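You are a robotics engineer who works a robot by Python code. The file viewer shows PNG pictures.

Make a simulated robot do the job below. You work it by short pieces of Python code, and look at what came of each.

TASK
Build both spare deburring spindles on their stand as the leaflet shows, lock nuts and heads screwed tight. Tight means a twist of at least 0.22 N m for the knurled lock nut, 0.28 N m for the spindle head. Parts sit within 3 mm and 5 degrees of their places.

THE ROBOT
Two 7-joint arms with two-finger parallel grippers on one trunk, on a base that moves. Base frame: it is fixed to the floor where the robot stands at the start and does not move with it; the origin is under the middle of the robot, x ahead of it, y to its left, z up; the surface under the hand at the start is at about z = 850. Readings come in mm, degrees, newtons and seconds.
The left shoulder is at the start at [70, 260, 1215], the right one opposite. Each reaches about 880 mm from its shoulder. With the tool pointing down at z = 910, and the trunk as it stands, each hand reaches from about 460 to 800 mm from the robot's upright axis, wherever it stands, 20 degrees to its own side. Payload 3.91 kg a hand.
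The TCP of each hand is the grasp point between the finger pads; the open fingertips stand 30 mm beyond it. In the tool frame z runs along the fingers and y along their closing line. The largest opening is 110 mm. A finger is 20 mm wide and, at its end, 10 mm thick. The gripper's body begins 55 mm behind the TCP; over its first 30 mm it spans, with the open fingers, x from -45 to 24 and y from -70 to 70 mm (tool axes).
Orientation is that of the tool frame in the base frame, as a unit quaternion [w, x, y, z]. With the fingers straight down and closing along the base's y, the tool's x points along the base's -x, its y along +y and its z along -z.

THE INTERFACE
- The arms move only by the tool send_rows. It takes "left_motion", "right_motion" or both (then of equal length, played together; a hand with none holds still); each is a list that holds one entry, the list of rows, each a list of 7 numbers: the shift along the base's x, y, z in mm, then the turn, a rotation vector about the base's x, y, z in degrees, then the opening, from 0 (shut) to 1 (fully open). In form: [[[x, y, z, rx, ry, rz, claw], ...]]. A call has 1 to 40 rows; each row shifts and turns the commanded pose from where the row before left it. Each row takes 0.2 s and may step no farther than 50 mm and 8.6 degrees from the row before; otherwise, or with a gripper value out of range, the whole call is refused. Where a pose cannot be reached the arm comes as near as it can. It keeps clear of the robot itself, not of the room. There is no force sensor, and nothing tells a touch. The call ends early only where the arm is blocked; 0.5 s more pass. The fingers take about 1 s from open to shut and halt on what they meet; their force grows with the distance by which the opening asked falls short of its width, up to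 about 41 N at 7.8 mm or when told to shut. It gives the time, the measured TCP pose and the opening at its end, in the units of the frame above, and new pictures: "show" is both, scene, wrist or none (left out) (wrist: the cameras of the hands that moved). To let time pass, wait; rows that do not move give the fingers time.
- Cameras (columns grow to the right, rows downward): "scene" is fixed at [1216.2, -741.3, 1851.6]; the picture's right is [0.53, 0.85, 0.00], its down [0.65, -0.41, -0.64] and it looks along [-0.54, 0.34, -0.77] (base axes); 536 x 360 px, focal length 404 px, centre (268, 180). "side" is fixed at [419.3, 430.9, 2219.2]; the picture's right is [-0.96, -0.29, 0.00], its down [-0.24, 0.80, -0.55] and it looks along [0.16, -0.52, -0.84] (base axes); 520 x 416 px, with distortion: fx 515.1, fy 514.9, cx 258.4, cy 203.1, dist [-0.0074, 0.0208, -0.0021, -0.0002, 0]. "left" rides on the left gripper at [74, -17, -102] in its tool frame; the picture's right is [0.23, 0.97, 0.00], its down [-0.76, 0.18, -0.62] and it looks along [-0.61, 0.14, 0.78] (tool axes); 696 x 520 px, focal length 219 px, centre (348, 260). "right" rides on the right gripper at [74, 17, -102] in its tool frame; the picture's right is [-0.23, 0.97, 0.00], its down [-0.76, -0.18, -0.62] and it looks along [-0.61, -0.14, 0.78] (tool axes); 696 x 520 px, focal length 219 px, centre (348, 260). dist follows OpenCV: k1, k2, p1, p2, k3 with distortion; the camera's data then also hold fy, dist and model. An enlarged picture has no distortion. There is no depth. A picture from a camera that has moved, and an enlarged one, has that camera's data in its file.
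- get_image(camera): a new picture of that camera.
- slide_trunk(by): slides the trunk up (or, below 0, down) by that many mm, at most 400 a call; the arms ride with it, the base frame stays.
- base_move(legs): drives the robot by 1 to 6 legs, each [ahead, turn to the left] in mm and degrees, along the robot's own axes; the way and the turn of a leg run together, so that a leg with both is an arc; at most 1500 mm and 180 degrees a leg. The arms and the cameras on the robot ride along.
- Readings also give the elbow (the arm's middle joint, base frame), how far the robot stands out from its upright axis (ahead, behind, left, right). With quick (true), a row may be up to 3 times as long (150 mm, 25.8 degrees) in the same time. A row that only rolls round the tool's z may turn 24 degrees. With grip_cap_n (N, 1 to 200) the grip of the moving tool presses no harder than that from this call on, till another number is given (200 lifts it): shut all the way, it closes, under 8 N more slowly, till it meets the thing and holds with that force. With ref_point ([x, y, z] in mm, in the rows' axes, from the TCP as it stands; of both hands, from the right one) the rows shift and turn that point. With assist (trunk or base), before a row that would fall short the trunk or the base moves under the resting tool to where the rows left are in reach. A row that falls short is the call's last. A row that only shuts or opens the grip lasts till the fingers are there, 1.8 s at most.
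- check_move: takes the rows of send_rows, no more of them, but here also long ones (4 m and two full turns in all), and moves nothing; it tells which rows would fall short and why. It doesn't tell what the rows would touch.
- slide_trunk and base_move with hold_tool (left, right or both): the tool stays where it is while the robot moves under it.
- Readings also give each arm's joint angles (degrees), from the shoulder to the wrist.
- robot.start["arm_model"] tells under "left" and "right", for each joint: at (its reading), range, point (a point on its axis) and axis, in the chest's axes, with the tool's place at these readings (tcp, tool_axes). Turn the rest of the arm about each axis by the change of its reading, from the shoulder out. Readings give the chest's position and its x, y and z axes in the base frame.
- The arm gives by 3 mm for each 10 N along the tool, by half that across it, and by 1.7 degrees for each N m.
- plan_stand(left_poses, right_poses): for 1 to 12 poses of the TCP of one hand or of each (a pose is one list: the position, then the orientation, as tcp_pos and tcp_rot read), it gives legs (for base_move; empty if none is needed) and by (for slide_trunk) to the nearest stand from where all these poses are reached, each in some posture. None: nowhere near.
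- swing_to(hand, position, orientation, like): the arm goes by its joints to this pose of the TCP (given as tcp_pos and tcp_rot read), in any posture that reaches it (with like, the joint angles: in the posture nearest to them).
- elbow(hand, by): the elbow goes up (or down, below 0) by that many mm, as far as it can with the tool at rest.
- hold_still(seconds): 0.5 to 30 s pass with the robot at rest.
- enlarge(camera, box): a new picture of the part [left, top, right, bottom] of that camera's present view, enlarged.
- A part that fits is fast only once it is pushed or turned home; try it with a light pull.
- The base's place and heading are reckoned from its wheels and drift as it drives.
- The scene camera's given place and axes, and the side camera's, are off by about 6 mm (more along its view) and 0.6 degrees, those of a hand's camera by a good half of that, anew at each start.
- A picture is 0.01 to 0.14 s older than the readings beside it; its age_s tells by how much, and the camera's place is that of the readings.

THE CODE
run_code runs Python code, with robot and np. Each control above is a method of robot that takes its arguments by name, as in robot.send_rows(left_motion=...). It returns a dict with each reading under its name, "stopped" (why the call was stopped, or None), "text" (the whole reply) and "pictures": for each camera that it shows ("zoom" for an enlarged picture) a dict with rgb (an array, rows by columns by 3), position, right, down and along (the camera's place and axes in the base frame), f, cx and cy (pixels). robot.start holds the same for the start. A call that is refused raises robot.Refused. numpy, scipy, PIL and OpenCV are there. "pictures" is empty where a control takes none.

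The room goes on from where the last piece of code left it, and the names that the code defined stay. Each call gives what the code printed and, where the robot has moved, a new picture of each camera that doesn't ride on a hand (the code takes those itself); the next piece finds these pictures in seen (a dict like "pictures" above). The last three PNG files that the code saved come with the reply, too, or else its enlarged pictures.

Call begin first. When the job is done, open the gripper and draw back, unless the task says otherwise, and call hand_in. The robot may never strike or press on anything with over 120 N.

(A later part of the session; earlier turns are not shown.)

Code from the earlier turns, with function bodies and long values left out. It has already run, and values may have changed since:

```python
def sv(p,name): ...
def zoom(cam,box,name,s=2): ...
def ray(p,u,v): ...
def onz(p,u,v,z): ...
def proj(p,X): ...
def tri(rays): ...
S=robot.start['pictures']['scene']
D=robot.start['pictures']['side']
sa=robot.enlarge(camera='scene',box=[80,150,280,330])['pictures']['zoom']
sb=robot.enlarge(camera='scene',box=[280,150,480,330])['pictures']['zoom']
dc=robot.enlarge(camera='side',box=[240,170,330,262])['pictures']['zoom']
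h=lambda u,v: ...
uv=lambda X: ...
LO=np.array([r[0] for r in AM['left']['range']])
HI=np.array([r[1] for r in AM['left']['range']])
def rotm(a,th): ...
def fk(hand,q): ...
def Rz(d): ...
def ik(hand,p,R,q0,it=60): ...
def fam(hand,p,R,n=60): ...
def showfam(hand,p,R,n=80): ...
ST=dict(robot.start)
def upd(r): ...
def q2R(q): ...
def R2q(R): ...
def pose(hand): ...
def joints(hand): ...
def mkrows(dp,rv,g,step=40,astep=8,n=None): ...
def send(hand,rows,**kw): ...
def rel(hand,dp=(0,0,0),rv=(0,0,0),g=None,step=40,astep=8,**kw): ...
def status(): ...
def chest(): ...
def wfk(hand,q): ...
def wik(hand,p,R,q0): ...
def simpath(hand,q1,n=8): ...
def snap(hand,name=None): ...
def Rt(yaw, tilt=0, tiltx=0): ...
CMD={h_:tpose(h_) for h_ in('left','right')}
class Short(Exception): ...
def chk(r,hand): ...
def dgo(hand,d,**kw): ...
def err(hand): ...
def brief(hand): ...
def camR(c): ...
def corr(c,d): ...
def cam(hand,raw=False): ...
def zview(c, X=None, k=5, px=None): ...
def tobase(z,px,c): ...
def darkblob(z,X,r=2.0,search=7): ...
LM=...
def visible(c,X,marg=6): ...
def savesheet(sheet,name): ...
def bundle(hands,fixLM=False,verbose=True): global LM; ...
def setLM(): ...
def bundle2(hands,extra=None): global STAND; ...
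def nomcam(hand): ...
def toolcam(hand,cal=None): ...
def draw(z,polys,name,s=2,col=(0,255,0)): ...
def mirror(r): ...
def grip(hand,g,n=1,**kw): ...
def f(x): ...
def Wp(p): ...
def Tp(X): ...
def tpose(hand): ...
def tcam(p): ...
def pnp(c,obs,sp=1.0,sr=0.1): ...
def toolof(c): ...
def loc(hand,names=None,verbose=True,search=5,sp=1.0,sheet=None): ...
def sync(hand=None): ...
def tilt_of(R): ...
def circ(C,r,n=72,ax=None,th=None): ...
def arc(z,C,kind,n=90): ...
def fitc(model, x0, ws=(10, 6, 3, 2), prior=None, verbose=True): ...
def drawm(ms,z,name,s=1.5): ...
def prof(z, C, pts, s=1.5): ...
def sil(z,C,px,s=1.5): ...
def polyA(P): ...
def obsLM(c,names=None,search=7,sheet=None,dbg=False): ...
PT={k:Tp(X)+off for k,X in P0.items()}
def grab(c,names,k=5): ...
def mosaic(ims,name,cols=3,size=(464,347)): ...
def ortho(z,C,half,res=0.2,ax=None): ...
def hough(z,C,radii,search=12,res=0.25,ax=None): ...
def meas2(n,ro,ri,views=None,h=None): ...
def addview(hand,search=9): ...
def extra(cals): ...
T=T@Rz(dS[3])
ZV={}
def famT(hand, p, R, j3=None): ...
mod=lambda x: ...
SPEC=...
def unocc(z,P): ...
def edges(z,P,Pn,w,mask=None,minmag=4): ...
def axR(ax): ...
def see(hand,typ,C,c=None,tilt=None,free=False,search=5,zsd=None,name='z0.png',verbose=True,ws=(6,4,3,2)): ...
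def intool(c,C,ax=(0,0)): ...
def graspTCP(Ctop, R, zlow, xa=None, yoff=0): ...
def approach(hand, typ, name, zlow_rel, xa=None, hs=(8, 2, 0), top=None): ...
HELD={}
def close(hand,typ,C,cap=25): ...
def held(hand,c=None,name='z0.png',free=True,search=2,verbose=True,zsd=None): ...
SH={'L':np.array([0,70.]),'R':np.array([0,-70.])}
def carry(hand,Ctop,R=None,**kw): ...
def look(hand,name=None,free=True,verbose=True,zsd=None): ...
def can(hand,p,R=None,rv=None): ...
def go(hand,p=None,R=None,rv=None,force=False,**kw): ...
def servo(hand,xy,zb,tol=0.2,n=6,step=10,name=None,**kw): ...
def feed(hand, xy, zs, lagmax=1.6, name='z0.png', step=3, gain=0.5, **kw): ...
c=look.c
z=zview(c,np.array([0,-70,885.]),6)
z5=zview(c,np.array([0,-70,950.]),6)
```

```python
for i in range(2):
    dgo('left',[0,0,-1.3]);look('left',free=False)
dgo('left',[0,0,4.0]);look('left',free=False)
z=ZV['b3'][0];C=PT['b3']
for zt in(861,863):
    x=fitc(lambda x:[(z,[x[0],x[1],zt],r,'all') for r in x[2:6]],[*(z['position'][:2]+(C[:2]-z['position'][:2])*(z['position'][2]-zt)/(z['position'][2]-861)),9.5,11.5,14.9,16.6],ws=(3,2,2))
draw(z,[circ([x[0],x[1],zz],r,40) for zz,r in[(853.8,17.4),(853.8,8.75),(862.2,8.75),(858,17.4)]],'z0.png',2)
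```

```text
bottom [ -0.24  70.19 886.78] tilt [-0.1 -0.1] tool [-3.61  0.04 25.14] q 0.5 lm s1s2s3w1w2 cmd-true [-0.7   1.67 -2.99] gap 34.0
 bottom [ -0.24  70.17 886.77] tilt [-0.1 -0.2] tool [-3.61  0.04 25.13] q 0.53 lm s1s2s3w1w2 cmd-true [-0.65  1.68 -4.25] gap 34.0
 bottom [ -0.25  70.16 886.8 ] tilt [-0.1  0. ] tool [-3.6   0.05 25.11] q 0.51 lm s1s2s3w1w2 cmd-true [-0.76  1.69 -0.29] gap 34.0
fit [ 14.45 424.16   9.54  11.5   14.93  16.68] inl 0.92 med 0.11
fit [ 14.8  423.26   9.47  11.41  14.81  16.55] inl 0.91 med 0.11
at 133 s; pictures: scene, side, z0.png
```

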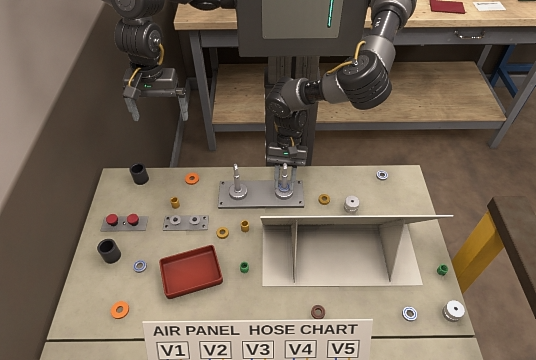

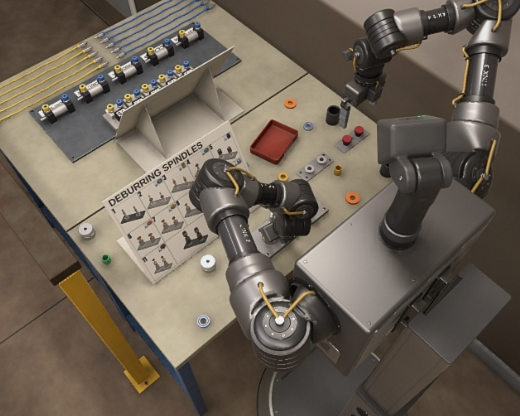

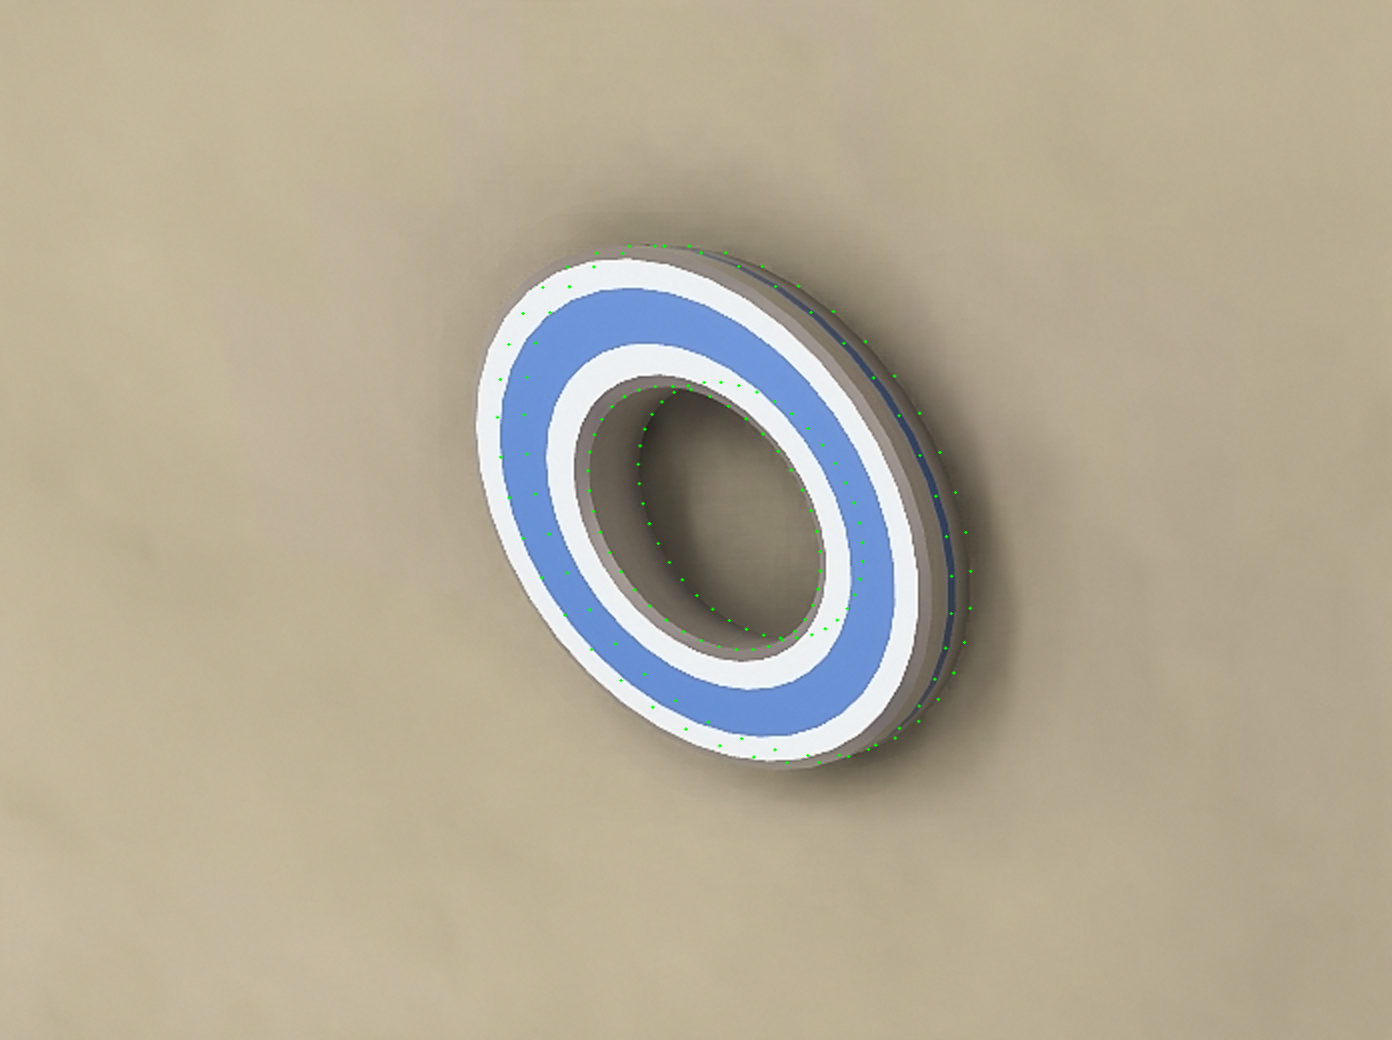

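```python
SPEC['b']['h']=10;ZT=851.0
grip('left',50/110);HELD.pop('left')
dgo('left',[0,0,125],step=20);brief('left')
go('left',[0,130,1050],Rt(30,0));brief('left')
c=loc('left');sv(c,'l.png')
C,ax,_=see('left','b',[0,70,895],c=c,name='z0.png')
C,ax,_=see('left','nut',PT['nut2']+[0,0,1.5],c=c,name=None);PT['nut2']=C
draw(see.z,[circ([C[0],C[1],zz],r,40) for zz,r in[(851,8.83),(851.5,17)]],'z1.png',1.5)
```

```text
left cmd [  -9.5   73.5 1043.4] err [-0.02 -0.86  1.11] [-0.16 -0.19 -0.02] gap 49.9 q [ 106.  -18. -116.  118.  -73.  -24.   36.] elb [  -1.  236. 1413.] chest z 1332.3
left cmd [   0.  130. 1050.] err [ 0.89 -0.31  0.37] [-0.04 -0.16  0.  ] gap 49.9 q [ 102.   -0. -109.  109.  -69.    5.   49.] elb [  24.  349. 1400.] chest z 1334.5
loc ['s1', 's2', 'w1', 'w2', 's4'] shift [-0.63 -0.9   1.73] [-0.02  0.12 -0.06] res 0.012
fit [ -0.27  70.08 894.54] inl 0.66 med 0.09
fit [ 22.09 192.22 862.15] inl 0.88 med 0.12
at 138 s; pictures: scene, side, l.png, z0.png, z1.png
```

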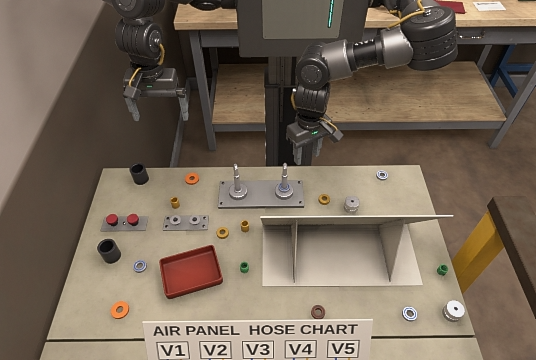

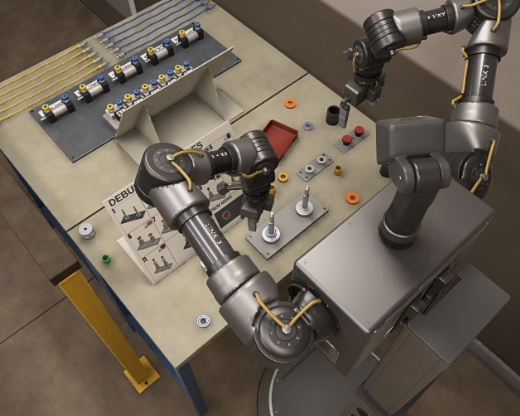

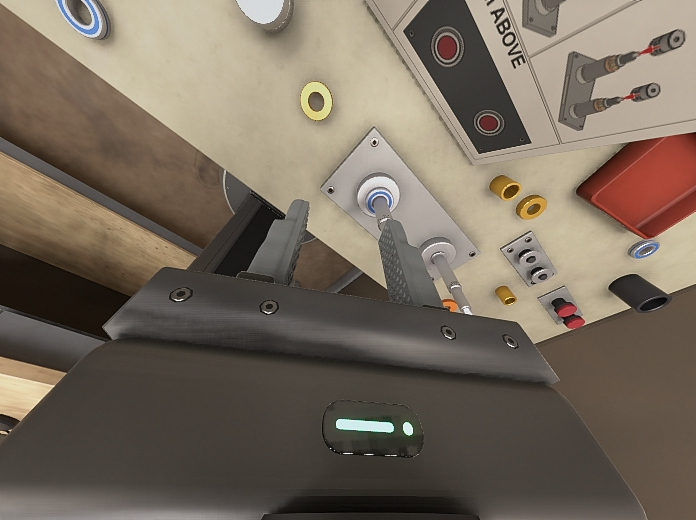

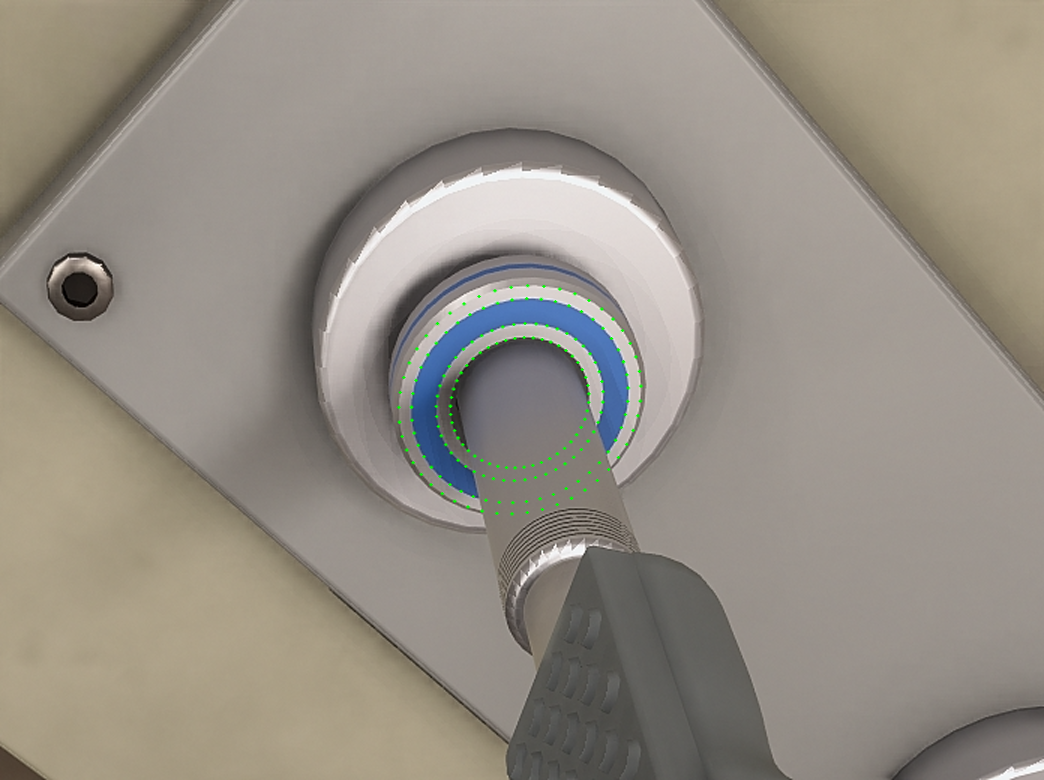

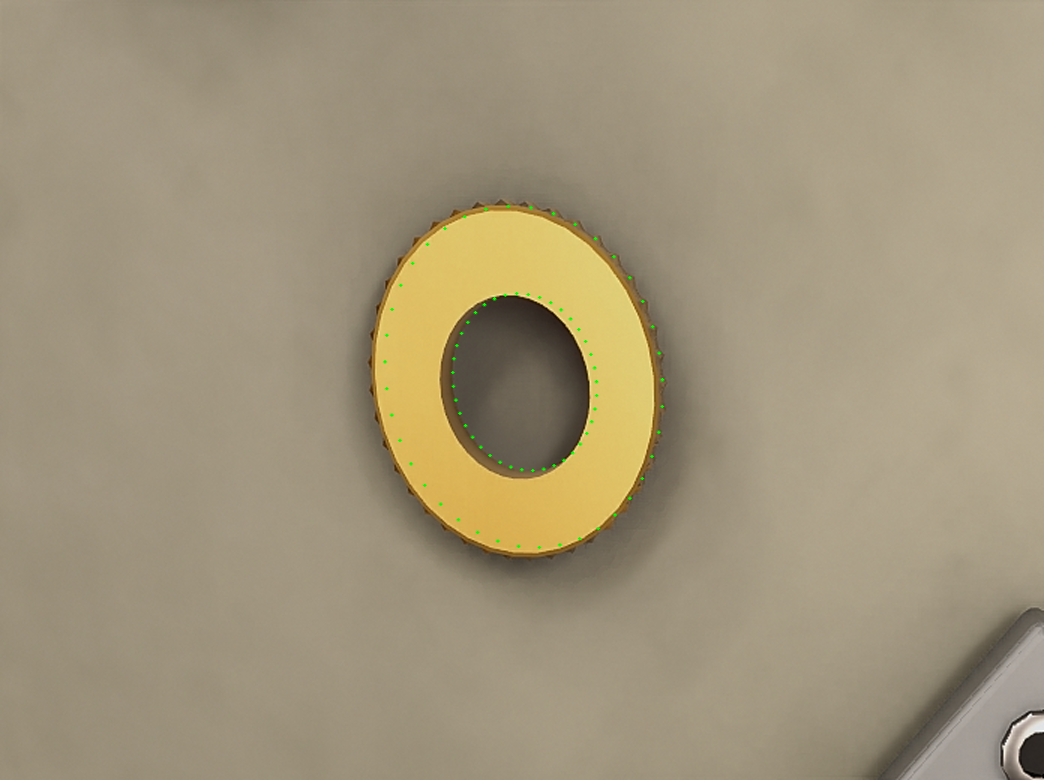

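```python
z=zview(c,PT['sp2']-[0,0,15],6);C=PT['sp2']
draw(z,[circ([C[0],C[1],zz],r,40) for zz,r in[(851.5,12),(881.2,11.5)]]+[circ([*PT['nut1'][:2],zz],r,40) for zz,r in[(851.5,17.3),(863.1,16.5)]],'z1.png',1.5)
go('left',[60,300,1230],Rt(0));
go('left',[190,430,1260],Rt(0,12));brief('left')
cA=cam('left');sv(cA,'l.png')
go('left',[190,520,1250],Rt(-70,12));brief('left')
cB=cam('left');sv(cB,'l2.png')
```

```text
left cmd [ 190.  430. 1260.] err [ 1.77  0.74 -0.73] [-0.05  0.16  0.08] gap 49.9 q [ 129.   32. -126.   89.  -70.   23.  -36.] elb [ -76.  553. 1534.] chest z 1334.6
left cmd [ 190.  520. 1250.] err [-0.46 -1.7  -0.53] [-0.07 -0.02 -0.03] gap 49.9 q [ 129.   37. -136.   73.  -68.   42. -125.] elb [ -85.  589. 1516.] chest z 1333.7
at 144 s; pictures: scene, side, z1.png, l.png, l2.png
```

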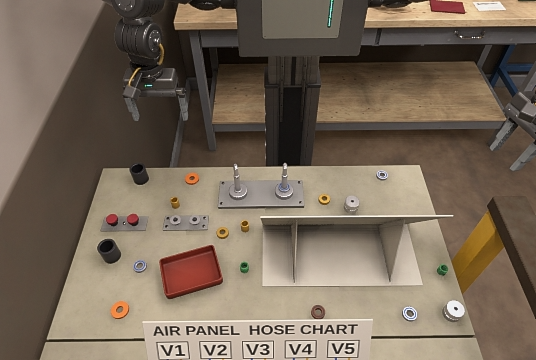

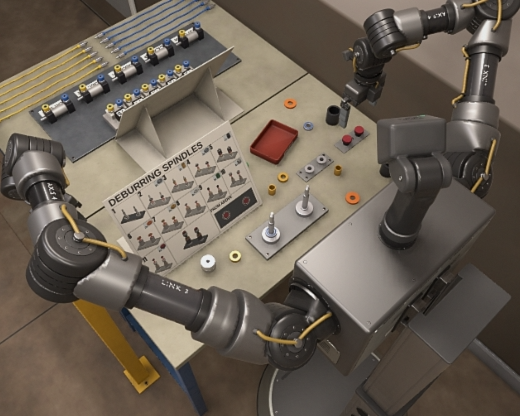

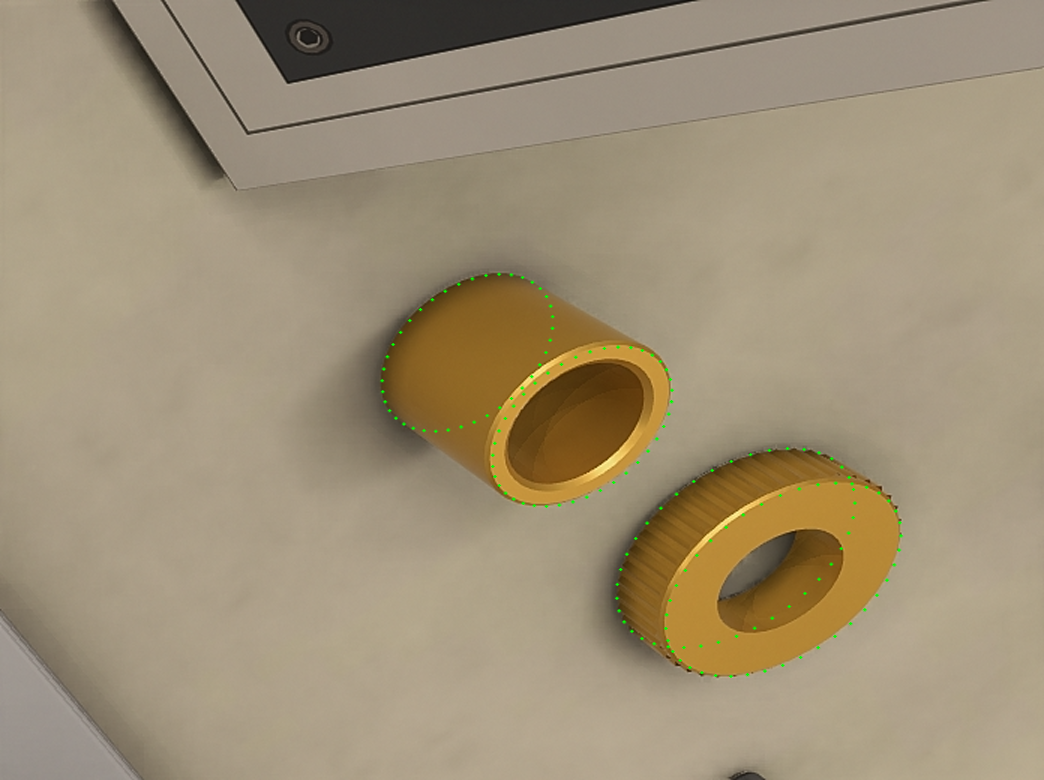

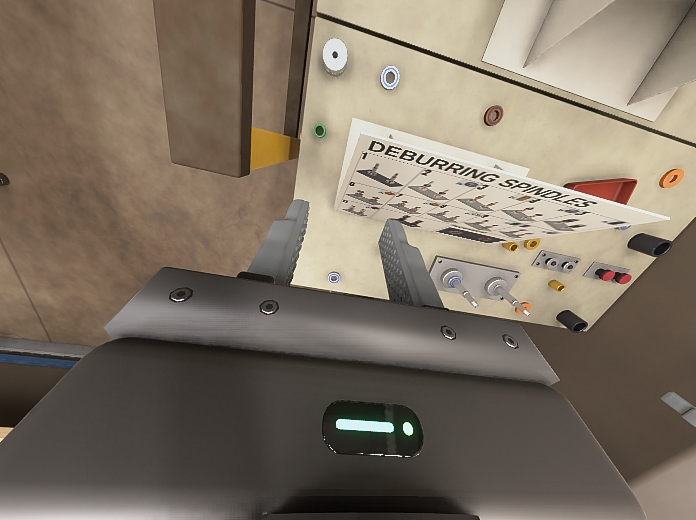

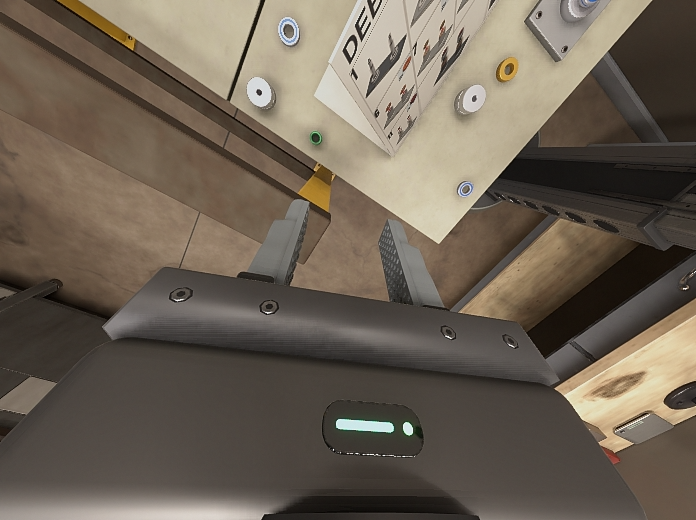

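```python
for n,a,b in[('leaf top L',(360,135),(329,63)),('leaf base rear L',(353,118),(314,95)),('leaf foot L',(334,210),(392,156)),('rail near R',(241,176),(328,223)),('rail near L',(171,163),(304,260)),('h2',(335,54),(259,92)),('b4',(389,77),(289,31)),('spr2',(319,131),(316,138))]:
    X,e=tri([ray(cA,*a),ray(cB,*b)]);print(n,X.round(0),np.round(e,1))
    if n in PT:PT[n]=X
print('top R',onz(cA,670,219,1114),'rail far',onz(cA,242,2,1065),'table edge',onz(cA,303,130,851),onz(cA,317,15,851))
print('gusset',onz(cA,390,133,851),onz(cA,523,165,851),'chart base',onz(cA,482,62,851),onz(cA,649,121,851))
ims=[zview(cB,PT[n],6) for n in('h2','b4','spr2')];mosaic(ims,'z0.png')
```

```text
leaf top L [ 258.  427. 1131.] [1. 1.]
leaf base rear L [300. 425. 872.] [0.4 0.4]
leaf foot L [116. 425. 869.] [0. 0.]
rail near R [ 176.  572. 1031.] [0.7 0.7]
rail near L [ 193.  593. 1142.] [0.8 0.8]
h2 [375. 475. 897.] [1.1 1.1]
b4 [367. 380. 901.] [1.6 1.6]
spr2 [261. 482. 899.] [1. 1.]
top R [ 259.11    4.72 1114.  ] rail far [ 343.97  560.78 1065.  ] table edge [258.72 518.18 851.  ] [431.37 518.33 851.  ]
gusset [294.7  342.62 851.  ] [304.68  25.69 851.  ] chart base [444.85 208.98 851.  ] [ 445.04 -197.28  851.  ]
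at 144 s; pictures: z0.png
```

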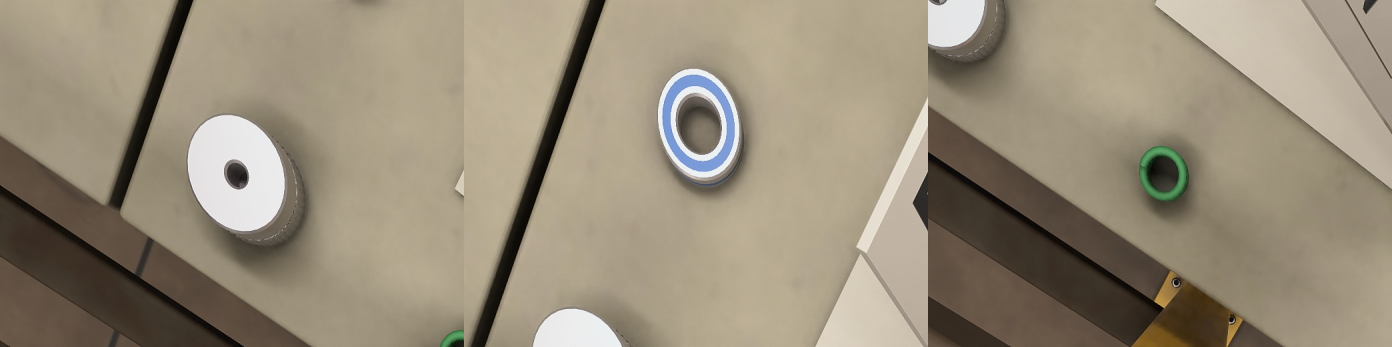

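```python
def fixedcam(name):
    p=robot.start['pictures'][name];c=tcam(p);c['hand']=name;return c
def fz(name,X,k=6):
    c=FIX[name];H,W_=c['rgb'].shape[:2];px=proj(c,X);w,h_=W_/k/2,H/k/2
    x=np.clip(px[0],w,W_-w);y=np.clip(px[1],h_,H-h_)
    p=robot.enlarge(camera=name,box=[int(round(x-w)),int(round(y-h_)),int(round(x+w)),int(round(y+h_))])['pictures']['zoom']
    o=dict(c);o.update(rgb=p['rgb'],f=p['f'],cx=p['cx'],cy=p['cy']);return o
FIX={n:fixedcam(n) for n in('scene','side')}
for n in FIX:
    c=FIX[n];d=(proj(c,np.array([0,-70,996.])))
    px=tobase(sa,h(757,59),S)+.5 if n=='scene' else tobase(dc,h(724,146),D)+.5
    o,dd=ray(c,*px);X=np.array([0,-70,996.]);c['position']=o+((X-o)-dd*((X-o)@dd))
    for it in range(2):
        obs={}
        for k,X in LM.items():
            z=fz(n,X);r_=darkblob(z,X,search=6)
            if r_ is not None:obs[k]=tobase(z,r_[0],c)
        LM['tR']=np.array([0,-70,996.]);obs['tR']=px
        c2,d,res=pnp(c,obs,10,1.0);LM.pop('tR');FIX[n]=c=c2;print(n,list(obs),d.round(2),res.round(2))
Sc=FIX['scene']
for n,a,b in[('leaf top L',(360,135),tobase(sb,h(829,263),S)),('leaf top R',(670,219),tobase(sa,h(858,267),S)),('leaf base rear L',(353,118),tobase(sb,h(707,542),S)),('rail near R',(241,176),tobase(sb,h(989,187),S)),('h2',(335,54),tobase(sb,h(839,634),S)),('b4',(389,77),tobase(sb,h(655,653),S)),('spr2',(319,131),tobase(sb,h(790,471),S))]:
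    X,e=tri([ray(cA,*a),ray(Sc,*(b+.5))]);print(n,X.round(0),np.round(e,1))
    if n in PT:PT[n]=X
for n,zz,px,zt in[('spr1',sa,(793,461),PT['spr2'][2]),('or2',sa,(295,636),858),('b1',sa,(374,463),861),('sl1',sa,(367,74),903),('sl2',sa,(243,381),903),('pad1',sa,(262,273),880),('pad2',sa,(346,271),880)]:
    PT[n]=onz(Sc,*(tobase(zz,h(*px),S)+.5),zt);print(n,PT[n])
print('base',Tp([*ST['chest position']]))
```

```text
scene ['s1', 's2', 's3', 'w1', 'w2', 'w3', 's4', 'w4', 'tR'] [-9.26 -7.89  8.52 -0.48  0.41  0.72] [ 0.    0.08  0.02 -0.01 -0.04 -0.08  0.02  0.01  0.05  0.04  0.01 -0.02 -0.01  0.03  0.    0.02 -0.08 -0.34]
scene ['s1', 's2', 's3', 'w1', 'w2', 'w3', 's4', 'w4', 'tR'] [-0.08 -1.95  0.01 -0.09  0.   -0.02] [ 0.    0.1   0.03 -0.01 -0.04 -0.13  0.02  0.02  0.05  0.03  0.01 -0.02 -0.02  0.02  0.01  0.02 -0.07 -0.29]
side ['s1', 's3', 'w1', 'w2', 'w3', 's4', 'w4', 'tR'] [-23.75 -19.42   1.07  -0.75   0.91   0.19] [ 0.1  -0.02 -0.11  0.26  0.04 -0.01  0.05 -0.08 -0.04  0.08 -0.01  0.14 -0.   -0.02 -0.02 -0.21]
side ['s1', 's3', 'w1', 'w2', 'w3', 's4', 'w4', 'tR'] [-0.34 -3.06 -0.81 -0.11  0.01 -0.02] [ 0.11 -0.03 -0.06  0.3   0.03 -0.    0.04 -0.08 -0.01  0.07 -0.01  0.2  -0.03 -0.03 -0.02 -0.08]
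leaf top L [ 258.  425. 1115.] [0. 0.]
leaf top R [ 258.    4. 1115.] [1.6 1.6]
leaf base rear L [302. 424. 854.] [0.4 0.4]
rail near R [ 186.  552. 1085.] [0.1 0.1]
h2 [378. 476. 889.] [0.3 0.3]
b4 [379. 373. 859.] [1.5 1.5]
spr2 [263. 484. 875.] [0.6 0.6]
spr1 [249.78 -43.49 874.66]
or2 [ 358.91 -354.67  858.  ]
b1 [ 241.31 -326.57  861.  ]
sl1 [ -68.08 -380.21  903.  ]
sl2 [ 201.59 -411.15  903.  ]
pad1 [  99.97 -429.1   880.  ]
pad2 [  98.9  -368.98  880.  ]
base [-415.93  117.04 1334.37]
at 144 s; pictures: 839_zoom.png, 840_zoom.png, 841_zoom.png
```

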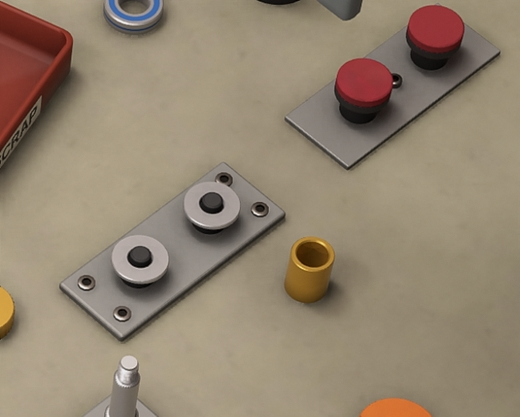

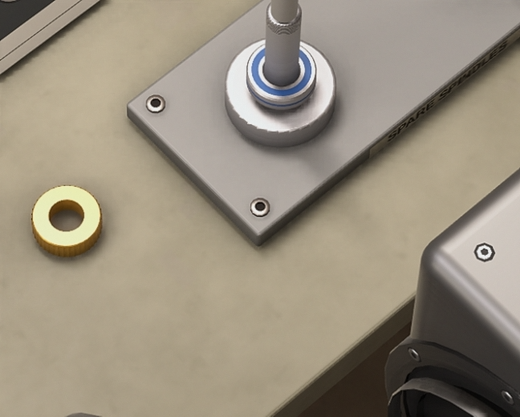

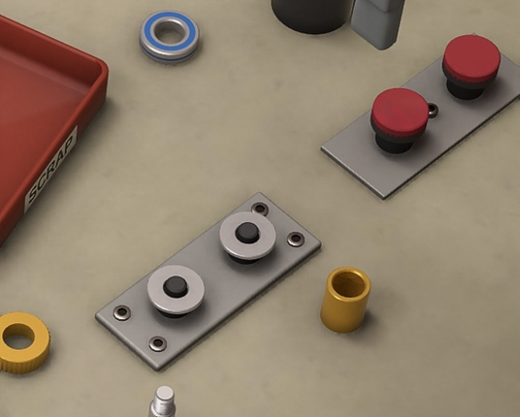

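```python
go('left',[20,300,1150],Rt(0));go('left',[-20,280,1060],Rt(-90));brief('left')
def tfk(hand,q,ch=None):
    c,Rc=ch or chest();p,R,pts,axs=fk(hand,q)
    return Tp(c+Rc@p),T.T@Rc@R,Tp(pts@Rc.T+c),axs@Rc.T@T
def boxpts(p,R,lo,hi,n=8):
    out=[];import itertools
    for i in range(3):
        for a,b in itertools.product((0,1),(0,1)):
            s=np.zeros((n,3));j,k=(i+1)%3,(i+2)%3;s[:,i]=np.linspace(lo[i],hi[i],n);s[:,j]=(lo,hi)[a][j];s[:,k]=(lo,hi)[b][k];out.append(s)
    return np.vstack(out)@R.T+p
def sph(z,C,r,n=40):
    th=np.linspace(0,2*np.pi,n);d=C-z['position'];d/=np.linalg.norm(d);a=np.cross(d,[0,0,1]);a/=np.linalg.norm(a);b=np.cross(d,a)
    return C+r*(np.outer(np.cos(th),a)+np.outer(np.sin(th),b))
p,R,pts,axs=tfk('left',joints('left'))
for i,n in enumerate(FIX):
    z=fz(n,p+[0,0,130],2.2)
    draw(z,[boxpts(p,R,[-45,-70,-130],[24,70,-55]),sph(z,p+R@[74,-17,-102],25),sph(z,pts[5],50),sph(z,pts[4],50),sph(z,pts[3],70)],f'z{i}.png',2.4)
```

```text
left cmd [ -20.  280. 1060.] err [ 0.09 -0.43 -0.03] [ 0.16  0.05 -0.06] gap 49.9 q [ 106.   22. -116.  130.  -65.   -0.  -75.] elb [   5.  492. 1428.] chest z 1336.4
at 149 s; pictures: scene, side, z0.png, z1.png
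```

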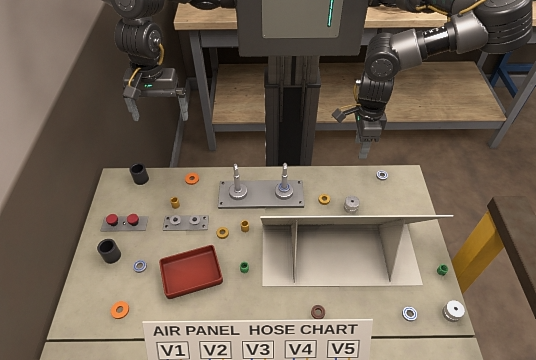

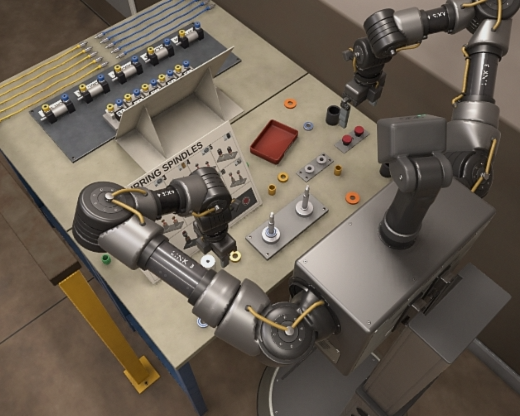

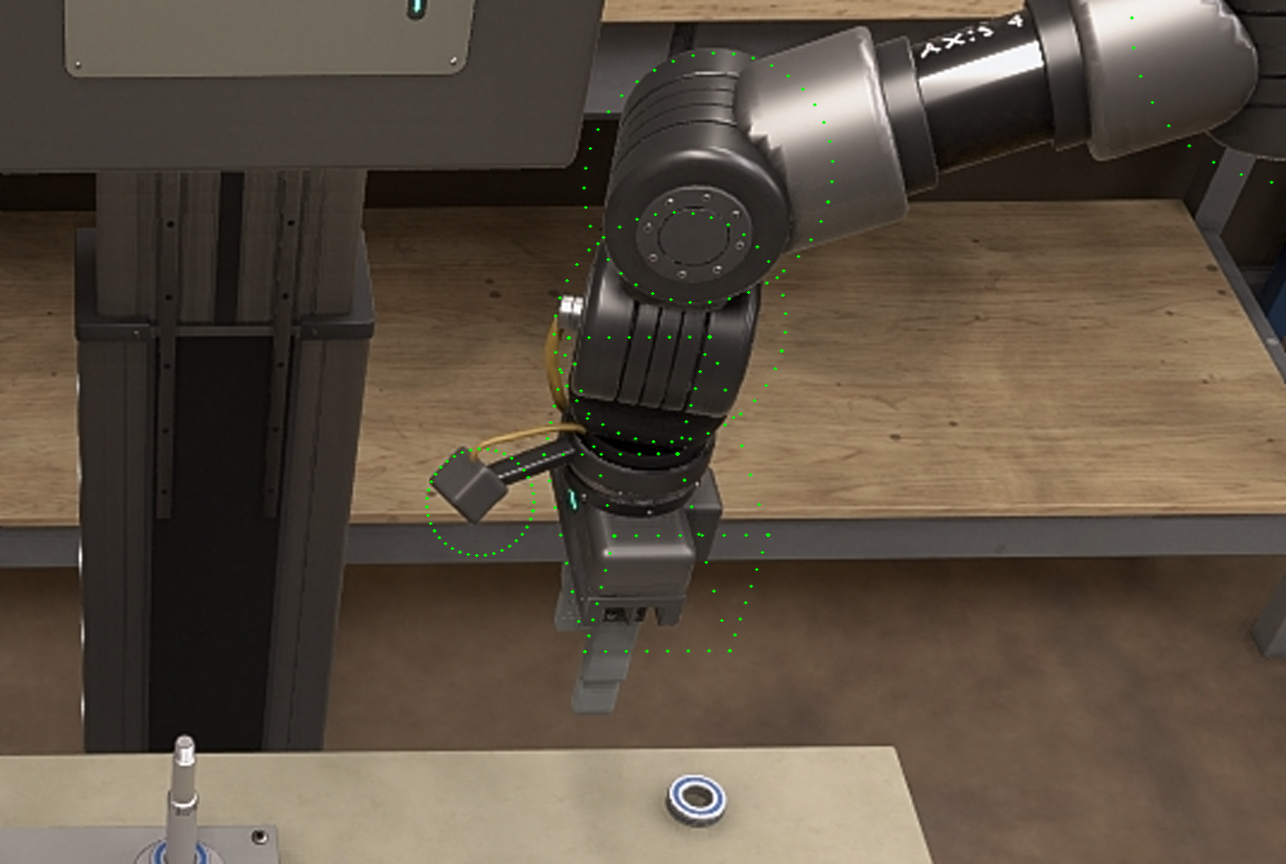

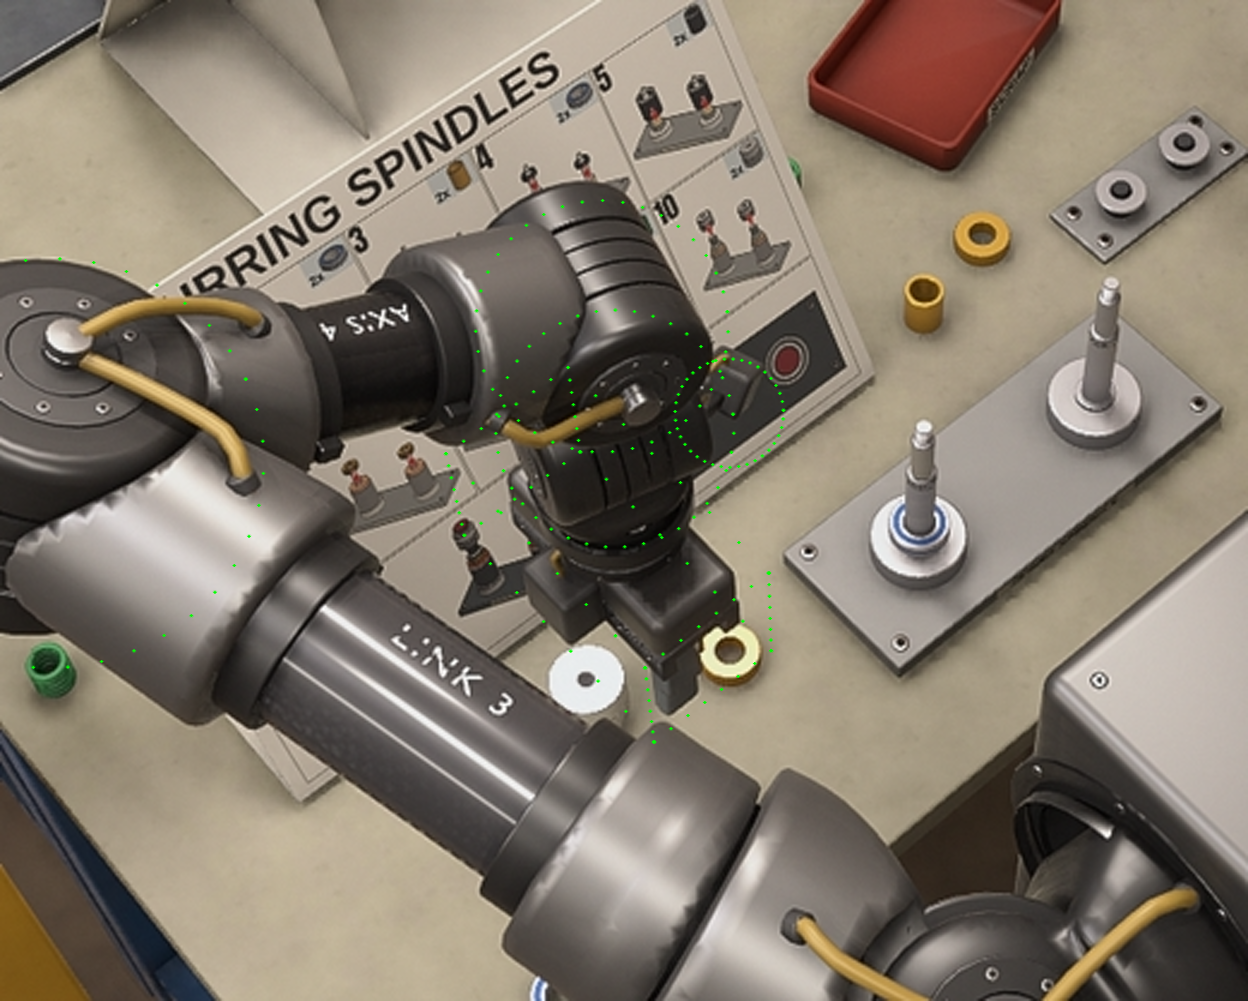

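```python
data=[('right',[119,20,-125,127,-55,8,11]),('right',[114,28,-125,124,-60,6,45]),('right',[111,26,-122,121,-61,6,91]),('right',[114,30,-119,122,-65,8,134]),('right',[117,14,-127,115,-74,14,91]),('right',[114,50,-122,127,-52,10,76]),('right',[116,28,-127,118,-58,10,-156]),('right',[107,36,-125,107,-63,6,-22]),('right',[102,39,-116,101,-70,6,50]),('right',[134,52,-124,127,-77,22,-21]),
('left',[119,1,-117,116,-55,16,22]),('left',[103,-9,-104,99,-72,11,158]),('left',[116,-17,-119,93,-52,23,-129]),('left',[103,26,-116,128,-67,-3,10]),('left',[80,51,-125,128,-42,-55,-30]),('left',[109,2,-129,137,-68,-35,41]),('left',[106,-20,-120,117,-67,-25,36]),('left',[84,-17,-124,104,-71,-39,25]),('left',[129,32,-126,89,-70,23,-36]),('left',[129,37,-136,73,-68,42,-125]),('left',[143,27,-119,124,-62,37,2])]
MID=(LO+HI)/2;HR=(HI-LO)/2
def nullv(hand,q):
    pp,RR,pts,axs=fk(hand,q);J=np.vstack([np.cross(axs,pp-pts).T,200*axs.T]);return np.linalg.svd(J)[2][-1]
def family(hand,q,n=25,ds=3):
    p,R,_,_=fk(hand,q);out=[np.array(q,float)]
    for sg in(1,-1):
        qq=np.array(q,float);v=nullv(hand,qq)*sg
        for i in range(n):
            v2=nullv(hand,qq);v=v2*np.sign(v2@v);qq,ok=ik(hand,p,R,qq+ds*v,8)
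            if not ok or (qq<=LO+2.01).any() or (qq>=HI-2.01).any():break
            out.append(qq)
    return np.array(out)
fams=[family(h_,q) for h_,q in data]
for pw in(2,3,4,6):
  for nm,W_ in(('norm',HR),('abs',np.full(7,100.))):
    e=[np.round(F[(np.abs((F-MID)/W_)**pw).sum(1).argmin()][2]-F[0][2]) for F in fams];print(pw,nm,np.array(e).astype(int))
```

```text
2 norm [13 14 12 10  5 33 14 17 13  7  8 -2  1  2 34  0  3  5 14 -9 16]
2 abs [27 24 22 18  7 46 26 23 15  7 22  8 21 16 56 10  9 10 14 15 20]
3 norm [ 7  6  4  2 -4 20  6  4 -4  4  5 -5  3 -4 29 -2  1  3  0 -7  8]
3 abs [27 24 22 18  7 46 26 23 15  7 22  8 12 16 56 10  9 10 14 15 20]
4 norm [ 7  4  2  0 -5 15  4  2 -6 -2  3 -6  3 -6 27 -2  1  2 -2 -4  6]
4 abs [27 24 22 18  7 46 26 23 15  7 22  8  9 16 56 10  9 10 14 15 20]
6 norm [ 7  4  2  0 -5 15  4  4 -6 -4  3 -5  6 -4 27 -2  1  2 -2  0  4]
6 abs [27 24 22 18  7 46 24 23 15  7 22  8  3 16 56 10  9 10 14 15 20]
at 149 s; pictures: none, as the robot has not moved
```

```python
from scipy.spatial import cKDTree
def quad(a,b,c,d,s=5):
    a,b,c,d=map(np.array,(a,b,c,d));n=int(max(np.linalg.norm(b-a),np.linalg.norm(c-d))/s)+2;m=int(max(np.linalg.norm(d-a),np.linalg.norm(c-b))/s)+2
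    u_,v_=np.meshgrid(np.linspace(0,1,n),np.linspace(0,1,m));u_=u_.reshape(-1,1);v_=v_.reshape(-1,1)
    return (1-v_)*((1-u_)*a+u_*b)+v_*((1-u_)*d+u_*c)
leaf=np.vstack([quad([112,3,851],[112,426,851],[258,426,1116],[258,3,1116])]+[quad([115,v_,851],[298,v_,851],[240,v_,1075],[238,v_,1075]) for v_ in(85,343)])
chart=np.vstack([quad([490,-205,1116],[490,215,1116],[635,215,851],[635,-205,851])]+[quad([450,v_,851],[630,v_,851],[510,v_,1075],[508,v_,1075]) for v_ in(-125,135)])
TREES={'leaf':cKDTree(leaf),'chart':cKDTree(chart)}
BOXES={'rail':([184,551,1030],[1500,640,1087]),'post':([195,556,0],[275,630,1040]),'wall':([-2000,-900,0],[2000,-532,3000]),
'spL':([-24,46,851],[24,94,1030]),'spR':([-24,-94,851],[24,-46,1030])}
def spheres(hand,q,ch=None,gap=55):
    p,R,pts,axs=tfk(hand,q,ch);sy=1 if hand=='right' else -1;L=[]
    for sg in(1,-1):
        for zz in(20,0,-20,-40):L.append(('fing',p+R@[0,sg*(gap/2+8),zz],12))
    for yy in(-48,-24,0,24,48):
        for zz in(-75,-100):L.append(('body',p+R@[0,yy,zz],30))
    L+=[('bump',p+R@[-25,0,zz],26) for zz in(-75,-105)]
    L+=[('cam',p+R@[83,sy*18,-113],24),('cam',p+R@[55,sy*12,-122],14),('j7',p+R@[0,0,-140],40),('j6',pts[5],53),('j5',pts[4],54)]
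    L+=[('fore',pts[4]+(pts[3]-pts[4])*s,44) for s in np.linspace(.2,.8,5)]+[('elbow',pts[3],76)]+[('upper',pts[3]+(pts[1]-pts[3])*s,56) for s in np.linspace(.2,.9,5)]
    return L
def clear(hand,q,ch=None,gap=55,skip=()):
    L=spheres(hand,q,ch,gap);Cs=np.array([l[1] for l in L]);rs=np.array([l[2] for l in L]);out={}
    for k,t in TREES.items():
        d=t.query(Cs)[0]-rs;out[k]=(round(d.min()),L[d.argmin()][0])
    for k,(lo,hi) in BOXES.items():
        if k in skip:continue
        d=np.linalg.norm(np.maximum(0,np.maximum(lo-Cs,Cs-hi)),axis=1)-rs;out[k]=(round(d.min()),L[d.argmin()][0])
    return out
def mkch(u_,v_,yaw,z_): return Wp([u_,v_,z_]),T@Rz(yaw)
def predq(hand,p,R,ch=None,q0=None):
    c,Rc=ch or chest();pl=Rc.T@(Wp(p)-c);Rl=Rc.T@T@R
    for seed in ([q0] if q0 is not None else [])+[[100,20,-120,100,-60,5,j7] for j7 in(0,-120,120)]:
        q,ok=ik(hand,pl,Rl,seed)
        if ok:break
    if not ok:return None
    F=family(hand,q,15,4);return F[(np.abs((F-MID)/HR)**3).sum(1).argmin()]
def short(d,lim=60): return {k:v for k,v in d.items() if v[0]<lim}
for bu,bv,byaw,cz in[(-260,140,0,1335),(-230,140,0,1335),(-230,140,0,1260),(-260,100,0,1260)]:
    ch=mkch(bu,bv,byaw,cz);print('base',bu,bv,byaw,cz)
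    for n,R,zl in[('b4',Rt(-90,28),852),('b4',Rt(-90,15),852),('b4',Rt(0,0),852),('h2',Rt(-90,0),868),('h2',Rt(0,0),868),('spr2',Rt(0,0),856),('spr2',Rt(-90,0),856),('spr2',Rt(0,20),856),('spr2',Rt(-20,30),856)]:
        p=graspTCP(PT[n],R,zl);q=predq('left',p,R,ch)
        print('  ',n,R[:,2].round(2),R[:,0].round(1),None if q is None else (q.round(0),short(clear('left',q,ch))))
```

```text
base -260 140 0 1335
   b4 [ 0.   -0.47 -0.88] [ 0.  -0.9  0.5] (array([  80.,   23., -127.,   51.,  -30.,   37., -133.]), {'leaf': (37, 'fore'), 'rail': (27, 'j6')})
   b4 [ 0.   -0.26 -0.97] [ 0.  -1.   0.3] (array([  82.,   18., -128.,   53.,  -40.,   27., -132.]), {'leaf': (33, 'fore')})
   b4 [ 0.  0. -1.] [1. 0. 0.] (array([  80.,   11., -121.,   46.,  -59.,   14.,  -48.]), {'leaf': (37, 'fore')})
   h2 [ 0.  0. -1.] [ 0. -1.  0.] (array([  86.,   20., -135.,   53.,  -48.,   23., -137.]), {'leaf': (57, 'fore'), 'rail': (22, 'j6')})
   h2 [ 0.  0. -1.] [1. 0. 0.] (array([  82.,   22., -120.,   48.,  -60.,   15.,  -58.]), {'rail': (12, 'body')})
   spr2 [ 0.  0. -1.] [1. 0. 0.] (array([  79.,   40., -110.,   85.,  -62.,   -6.,  -45.]), {'leaf': (10, 'j6'), 'rail': (14, 'j6'), 'post': (-6, 'body')})
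   spr2 [ 0.  0. -1.] [ 0. -1.  0.] (array([  82.,   39., -117.,   86.,  -58.,   -4., -133.]), {'leaf': (10, 'j6'), 'rail': (14, 'j6'), 'post': (21, 'bump')})
   spr2 [ 0.34  0.   -0.94] [0.9 0.  0.3] (array([ 61.,  51., -87., 101., -56., -35., -52.]), {'leaf': (7, 'body'), 'rail': (4, 'j5'), 'post': (-6, 'body')})
   spr2 [ 0.47 -0.17 -0.87] [ 0.8 -0.3  0.5] (array([ 55.,  59., -87., 104., -33., -30., -85.]), {'leaf': (5, 'body'), 'rail': (-16, 'j6'), 'post': (-24, 'body')})
base -230 140 0 1335
   b4 [ 0.   -0.47 -0.88] [ 0.  -0.9  0.5] (array([  78.,   29., -117.,   61.,  -37.,   28., -138.]), {'leaf': (44, 'fing'), 'rail': (26, 'j5')})
   b4 [ 0.   -0.26 -0.97] [ 0.  -1.   0.3] (array([  82.,   24., -120.,   64.,  -45.,   18., -133.]), {'leaf': (42, 'fing')})
   b4 [ 0.  0. -1.] [1. 0. 0.] (array([  79.,   17., -113.,   59.,  -63.,    4.,  -46.]), {'leaf': (45, 'fore')})
   h2 [ 0.  0. -1.] [ 0. -1.  0.] (array([  86.,   26., -127.,   63.,  -53.,   13., -137.]), {'rail': (22, 'j6')})
   h2 [ 0.  0. -1.] [1. 0. 0.] (array([  81.,   28., -112.,   60.,  -63.,    6.,  -55.]), {'rail': (12, 'body')})
   spr2 [ 0.  0. -1.] [1. 0. 0.] (array([  78.,   43., -110.,   92.,  -62.,  -10.,  -42.]), {'leaf': (10, 'j6'), 'rail': (14, 'j6'), 'post': (-6, 'body')})
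   spr2 [ 0.  0. -1.] [ 0. -1.  0.] (array([  80.,   43., -114.,   93.,  -60.,   -9., -130.]), {'leaf': (10, 'j6'), 'rail': (14, 'j6'), 'post': (21, 'bump')})
   spr2 [ 0.34  0.   -0.94] [0.9 0.  0.3] (array([ 59.,  54., -87., 107., -57., -38., -49.]), {'leaf': (7, 'body'), 'rail': (2, 'j5'), 'post': (-6, 'body')})
   spr2 [ 0.47 -0.17 -0.87] [ 0.8 -0.3  0.5] (array([ 52.,  62., -87., 110., -31., -33., -86.]), {'leaf': (5, 'body'), 'rail': (-16, 'j6'), 'post': (-24, 'body')})
base -230 140 0 1260
   b4 [ 0.   -0.47 -0.88] [ 0.  -0.9  0.5] (array([  87.,   33., -116.,   72.,  -42.,   26., -134.]), {'leaf': (44, 'fing'), 'rail': (23, 'j5')})
   b4 [ 0.   -0.26 -0.97] [ 0.  -1.   0.3] (array([  90.,   27., -120.,   73.,  -50.,   18., -129.]), {'leaf': (42, 'fing')})
   b4 [ 0.  0. -1.] [1. 0. 0.] (array([  90.,   20., -119.,   70.,  -63.,    9.,  -37.]), {'leaf': (41, 'fore')})
   h2 [ 0.  0. -1.] [ 0. -1.  0.] (array([  95.,   29., -127.,   72.,  -58.,   15., -134.]), {'rail': (22, 'j6')})
   h2 [ 0.  0. -1.] [1. 0. 0.] (array([  92.,   30., -119.,   70.,  -64.,   11.,  -48.]), {'rail': (12, 'body')})
   spr2 [ 0.  0. -1.] [1. 0. 0.] (array([  90.,   45., -114.,  101.,  -67.,   -5.,  -35.]), {'leaf': (10, 'j6'), 'rail': (14, 'j6'), 'post': (-6, 'body')})
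   spr2 [ 0.  0. -1.] [ 0. -1.  0.] (array([  93.,   44., -118.,  102.,  -63.,   -3., -124.]), {'leaf': (10, 'j6'), 'rail': (14, 'j6'), 'post': (21, 'bump')})
   spr2 [ 0.34  0.   -0.94] [0.9 0.  0.3] (array([  79.,   55., -101.,  116.,  -63.,  -31.,  -35.]), {'leaf': (7, 'body'), 'rail': (14, 'j6'), 'post': (-6, 'body')})
   spr2 [ 0.47 -0.17 -0.87] [ 0.8 -0.3  0.5] (array([ 61.,  65., -84., 119., -46., -32., -74.]), {'leaf': (5, 'body'), 'rail': (-16, 'j6'), 'post': (-24, 'body')})
base -260 100 0 1260
   b4 [ 0.   -0.47 -0.88] [ 0.  -0.9  0.5] (array([  89.,   30., -126.,   60.,  -37.,   38., -136.]), {'leaf': (34, 'fore'), 'rail': (27, 'j6')})
   b4 [ 0.   -0.26 -0.97] [ 0.  -1.   0.3] (array([  91.,   25., -126.,   63.,  -47.,   28., -134.]), {'leaf': (27, 'fore')})
   b4 [ 0.  0. -1.] [1. 0. 0.] (array([  89.,   19., -119.,   59.,  -64.,   14.,  -47.]), {'leaf': (31, 'fore')})
   h2 [ 0.  0. -1.] [ 0. -1.  0.] (array([  95.,   26., -135.,   60.,  -53.,   24., -140.]), {'leaf': (52, 'fore'), 'rail': (22, 'j6')})
   h2 [ 0.  0. -1.] [1. 0. 0.] (array([  91.,   28., -123.,   56.,  -63.,   18.,  -58.]), {'leaf': (54, 'fore'), 'rail': (12, 'body')})
   spr2 [ 0.  0. -1.] [1. 0. 0.] (array([  89.,   46., -113.,   91.,  -67.,   -1.,  -45.]), {'leaf': (10, 'j6'), 'rail': (14, 'j6'), 'post': (-6, 'body')})
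   spr2 [ 0.  0. -1.] [ 0. -1.  0.] (array([  93.,   45., -120.,   92.,  -62.,    1., -133.]), {'leaf': (10, 'j6'), 'rail': (14, 'j6'), 'post': (21, 'bump')})
   spr2 [ 0.34  0.   -0.94] [0.9 0.  0.3] (array([ 74.,  58., -92., 107., -62., -27., -47.]), {'leaf': (7, 'body'), 'rail': (12, 'j5'), 'post': (-6, 'body')})
   spr2 [ 0.47 -0.17 -0.87] [ 0.8 -0.3  0.5] (array([ 63.,  67., -85., 110., -44., -24., -80.]), {'leaf': (5, 'body'), 'rail': (-16, 'j6'), 'post': (-24, 'body')})
at 149 s; pictures: none, as the robot has not moved
```

```python
ch=mkch(-236,117,0,1335);res=[]
for yaw in range(-170,171,20):
    for t in(-20,-10,0,10,20,28):
        R=Rt(yaw,t);p=graspTCP(PT['spr2'],R,856)
        c_,Rc=ch;q,ok=ik('left',Rc.T@(Wp(p)-c_),Rc.T@T@R,[82,40,-115,88,-60,-4,np.clip(yaw-42,-160,160) if yaw>-130 else yaw+318])
        if not ok:continue
        d=clear('left',q,ch,gap=40);res.append((min(v[0] for v in d.values()),yaw,t,q.round(0),short(d,40)))
res.sort(key=lambda r:-r[0])
for r_ in res[:10]:print(r_)
print('post',onz(cA,252,128,1040),onz(cA,252,170,1040),onz(cA,300,138,851))
zb_=zview(cam('left'),px=(348,260),k=1.01)
z=fz('scene',np.array([200,580,950.]),3.0)
draw(z,[boxpts(np.zeros(3),np.eye(3),[195,556,600],[275,630,1040],14),boxpts(np.zeros(3),np.eye(3),[184,551,1030],[400,640,1087],14)],'z0.png',2)
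```

```text
(27, -30, -20, array([  82.,   28., -121.,   70.,  -74.,   10.,  -77.]), {'leaf': (27, 'fore'), 'rail': (36, 'body'), 'post': (29, 'body')})
(27, 150, 20, array([  82.,   28., -121.,   70.,  -74.,   10.,  103.]), {'leaf': (27, 'fore'), 'rail': (36, 'body'), 'post': (29, 'body')})
(25, 150, 28, array([  80.,   20., -126.,   56.,  -80.,   18.,   96.]), {'leaf': (25, 'fore'), 'post': (35, 'fing')})
(21, 170, 28, array([  80.,   20., -128.,   49.,  -79.,   29.,  108.]), {'leaf': (31, 'fore'), 'rail': (31, 'j6'), 'post': (21, 'body')})
(19, 130, 28, array([  81.,   21., -124.,   66.,  -80.,    6.,   87.]), {'leaf': (19, 'fore')})
(15, -50, -20, array([  82.,   28., -121.,   76.,  -75.,    1.,  -91.]), {'leaf': (15, 'j6')})
(15, 130, 20, array([  82.,   28., -121.,   76.,  -75.,    1.,   89.]), {'leaf': (15, 'j6'), 'rail': (28, 'cam'), 'post': (33, 'cam')})
(11, -30, -10, array([  82.,   37., -118.,   82.,  -67.,    1.,  -74.]), {'leaf': (11, 'j5'), 'rail': (26, 'body'), 'post': (13, 'body')})
(11, 150, 10, array([  82.,   37., -118.,   82.,  -67.,    1.,  106.]), {'leaf': (11, 'j5'), 'rail': (26, 'body'), 'post': (13, 'body')})
(10, -110, 0, array([  81.,   44., -116.,   90.,  -58.,   -6., -154.]), {'leaf': (10, 'j6'), 'rail': (14, 'j6'), 'post': (22, 'bump')})
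post [ 239.28  555.74 1040.  ] [ 188.57  553.86 1040.  ] [243.16 522.2  851.  ]
at 149 s; pictures: z0.png
```

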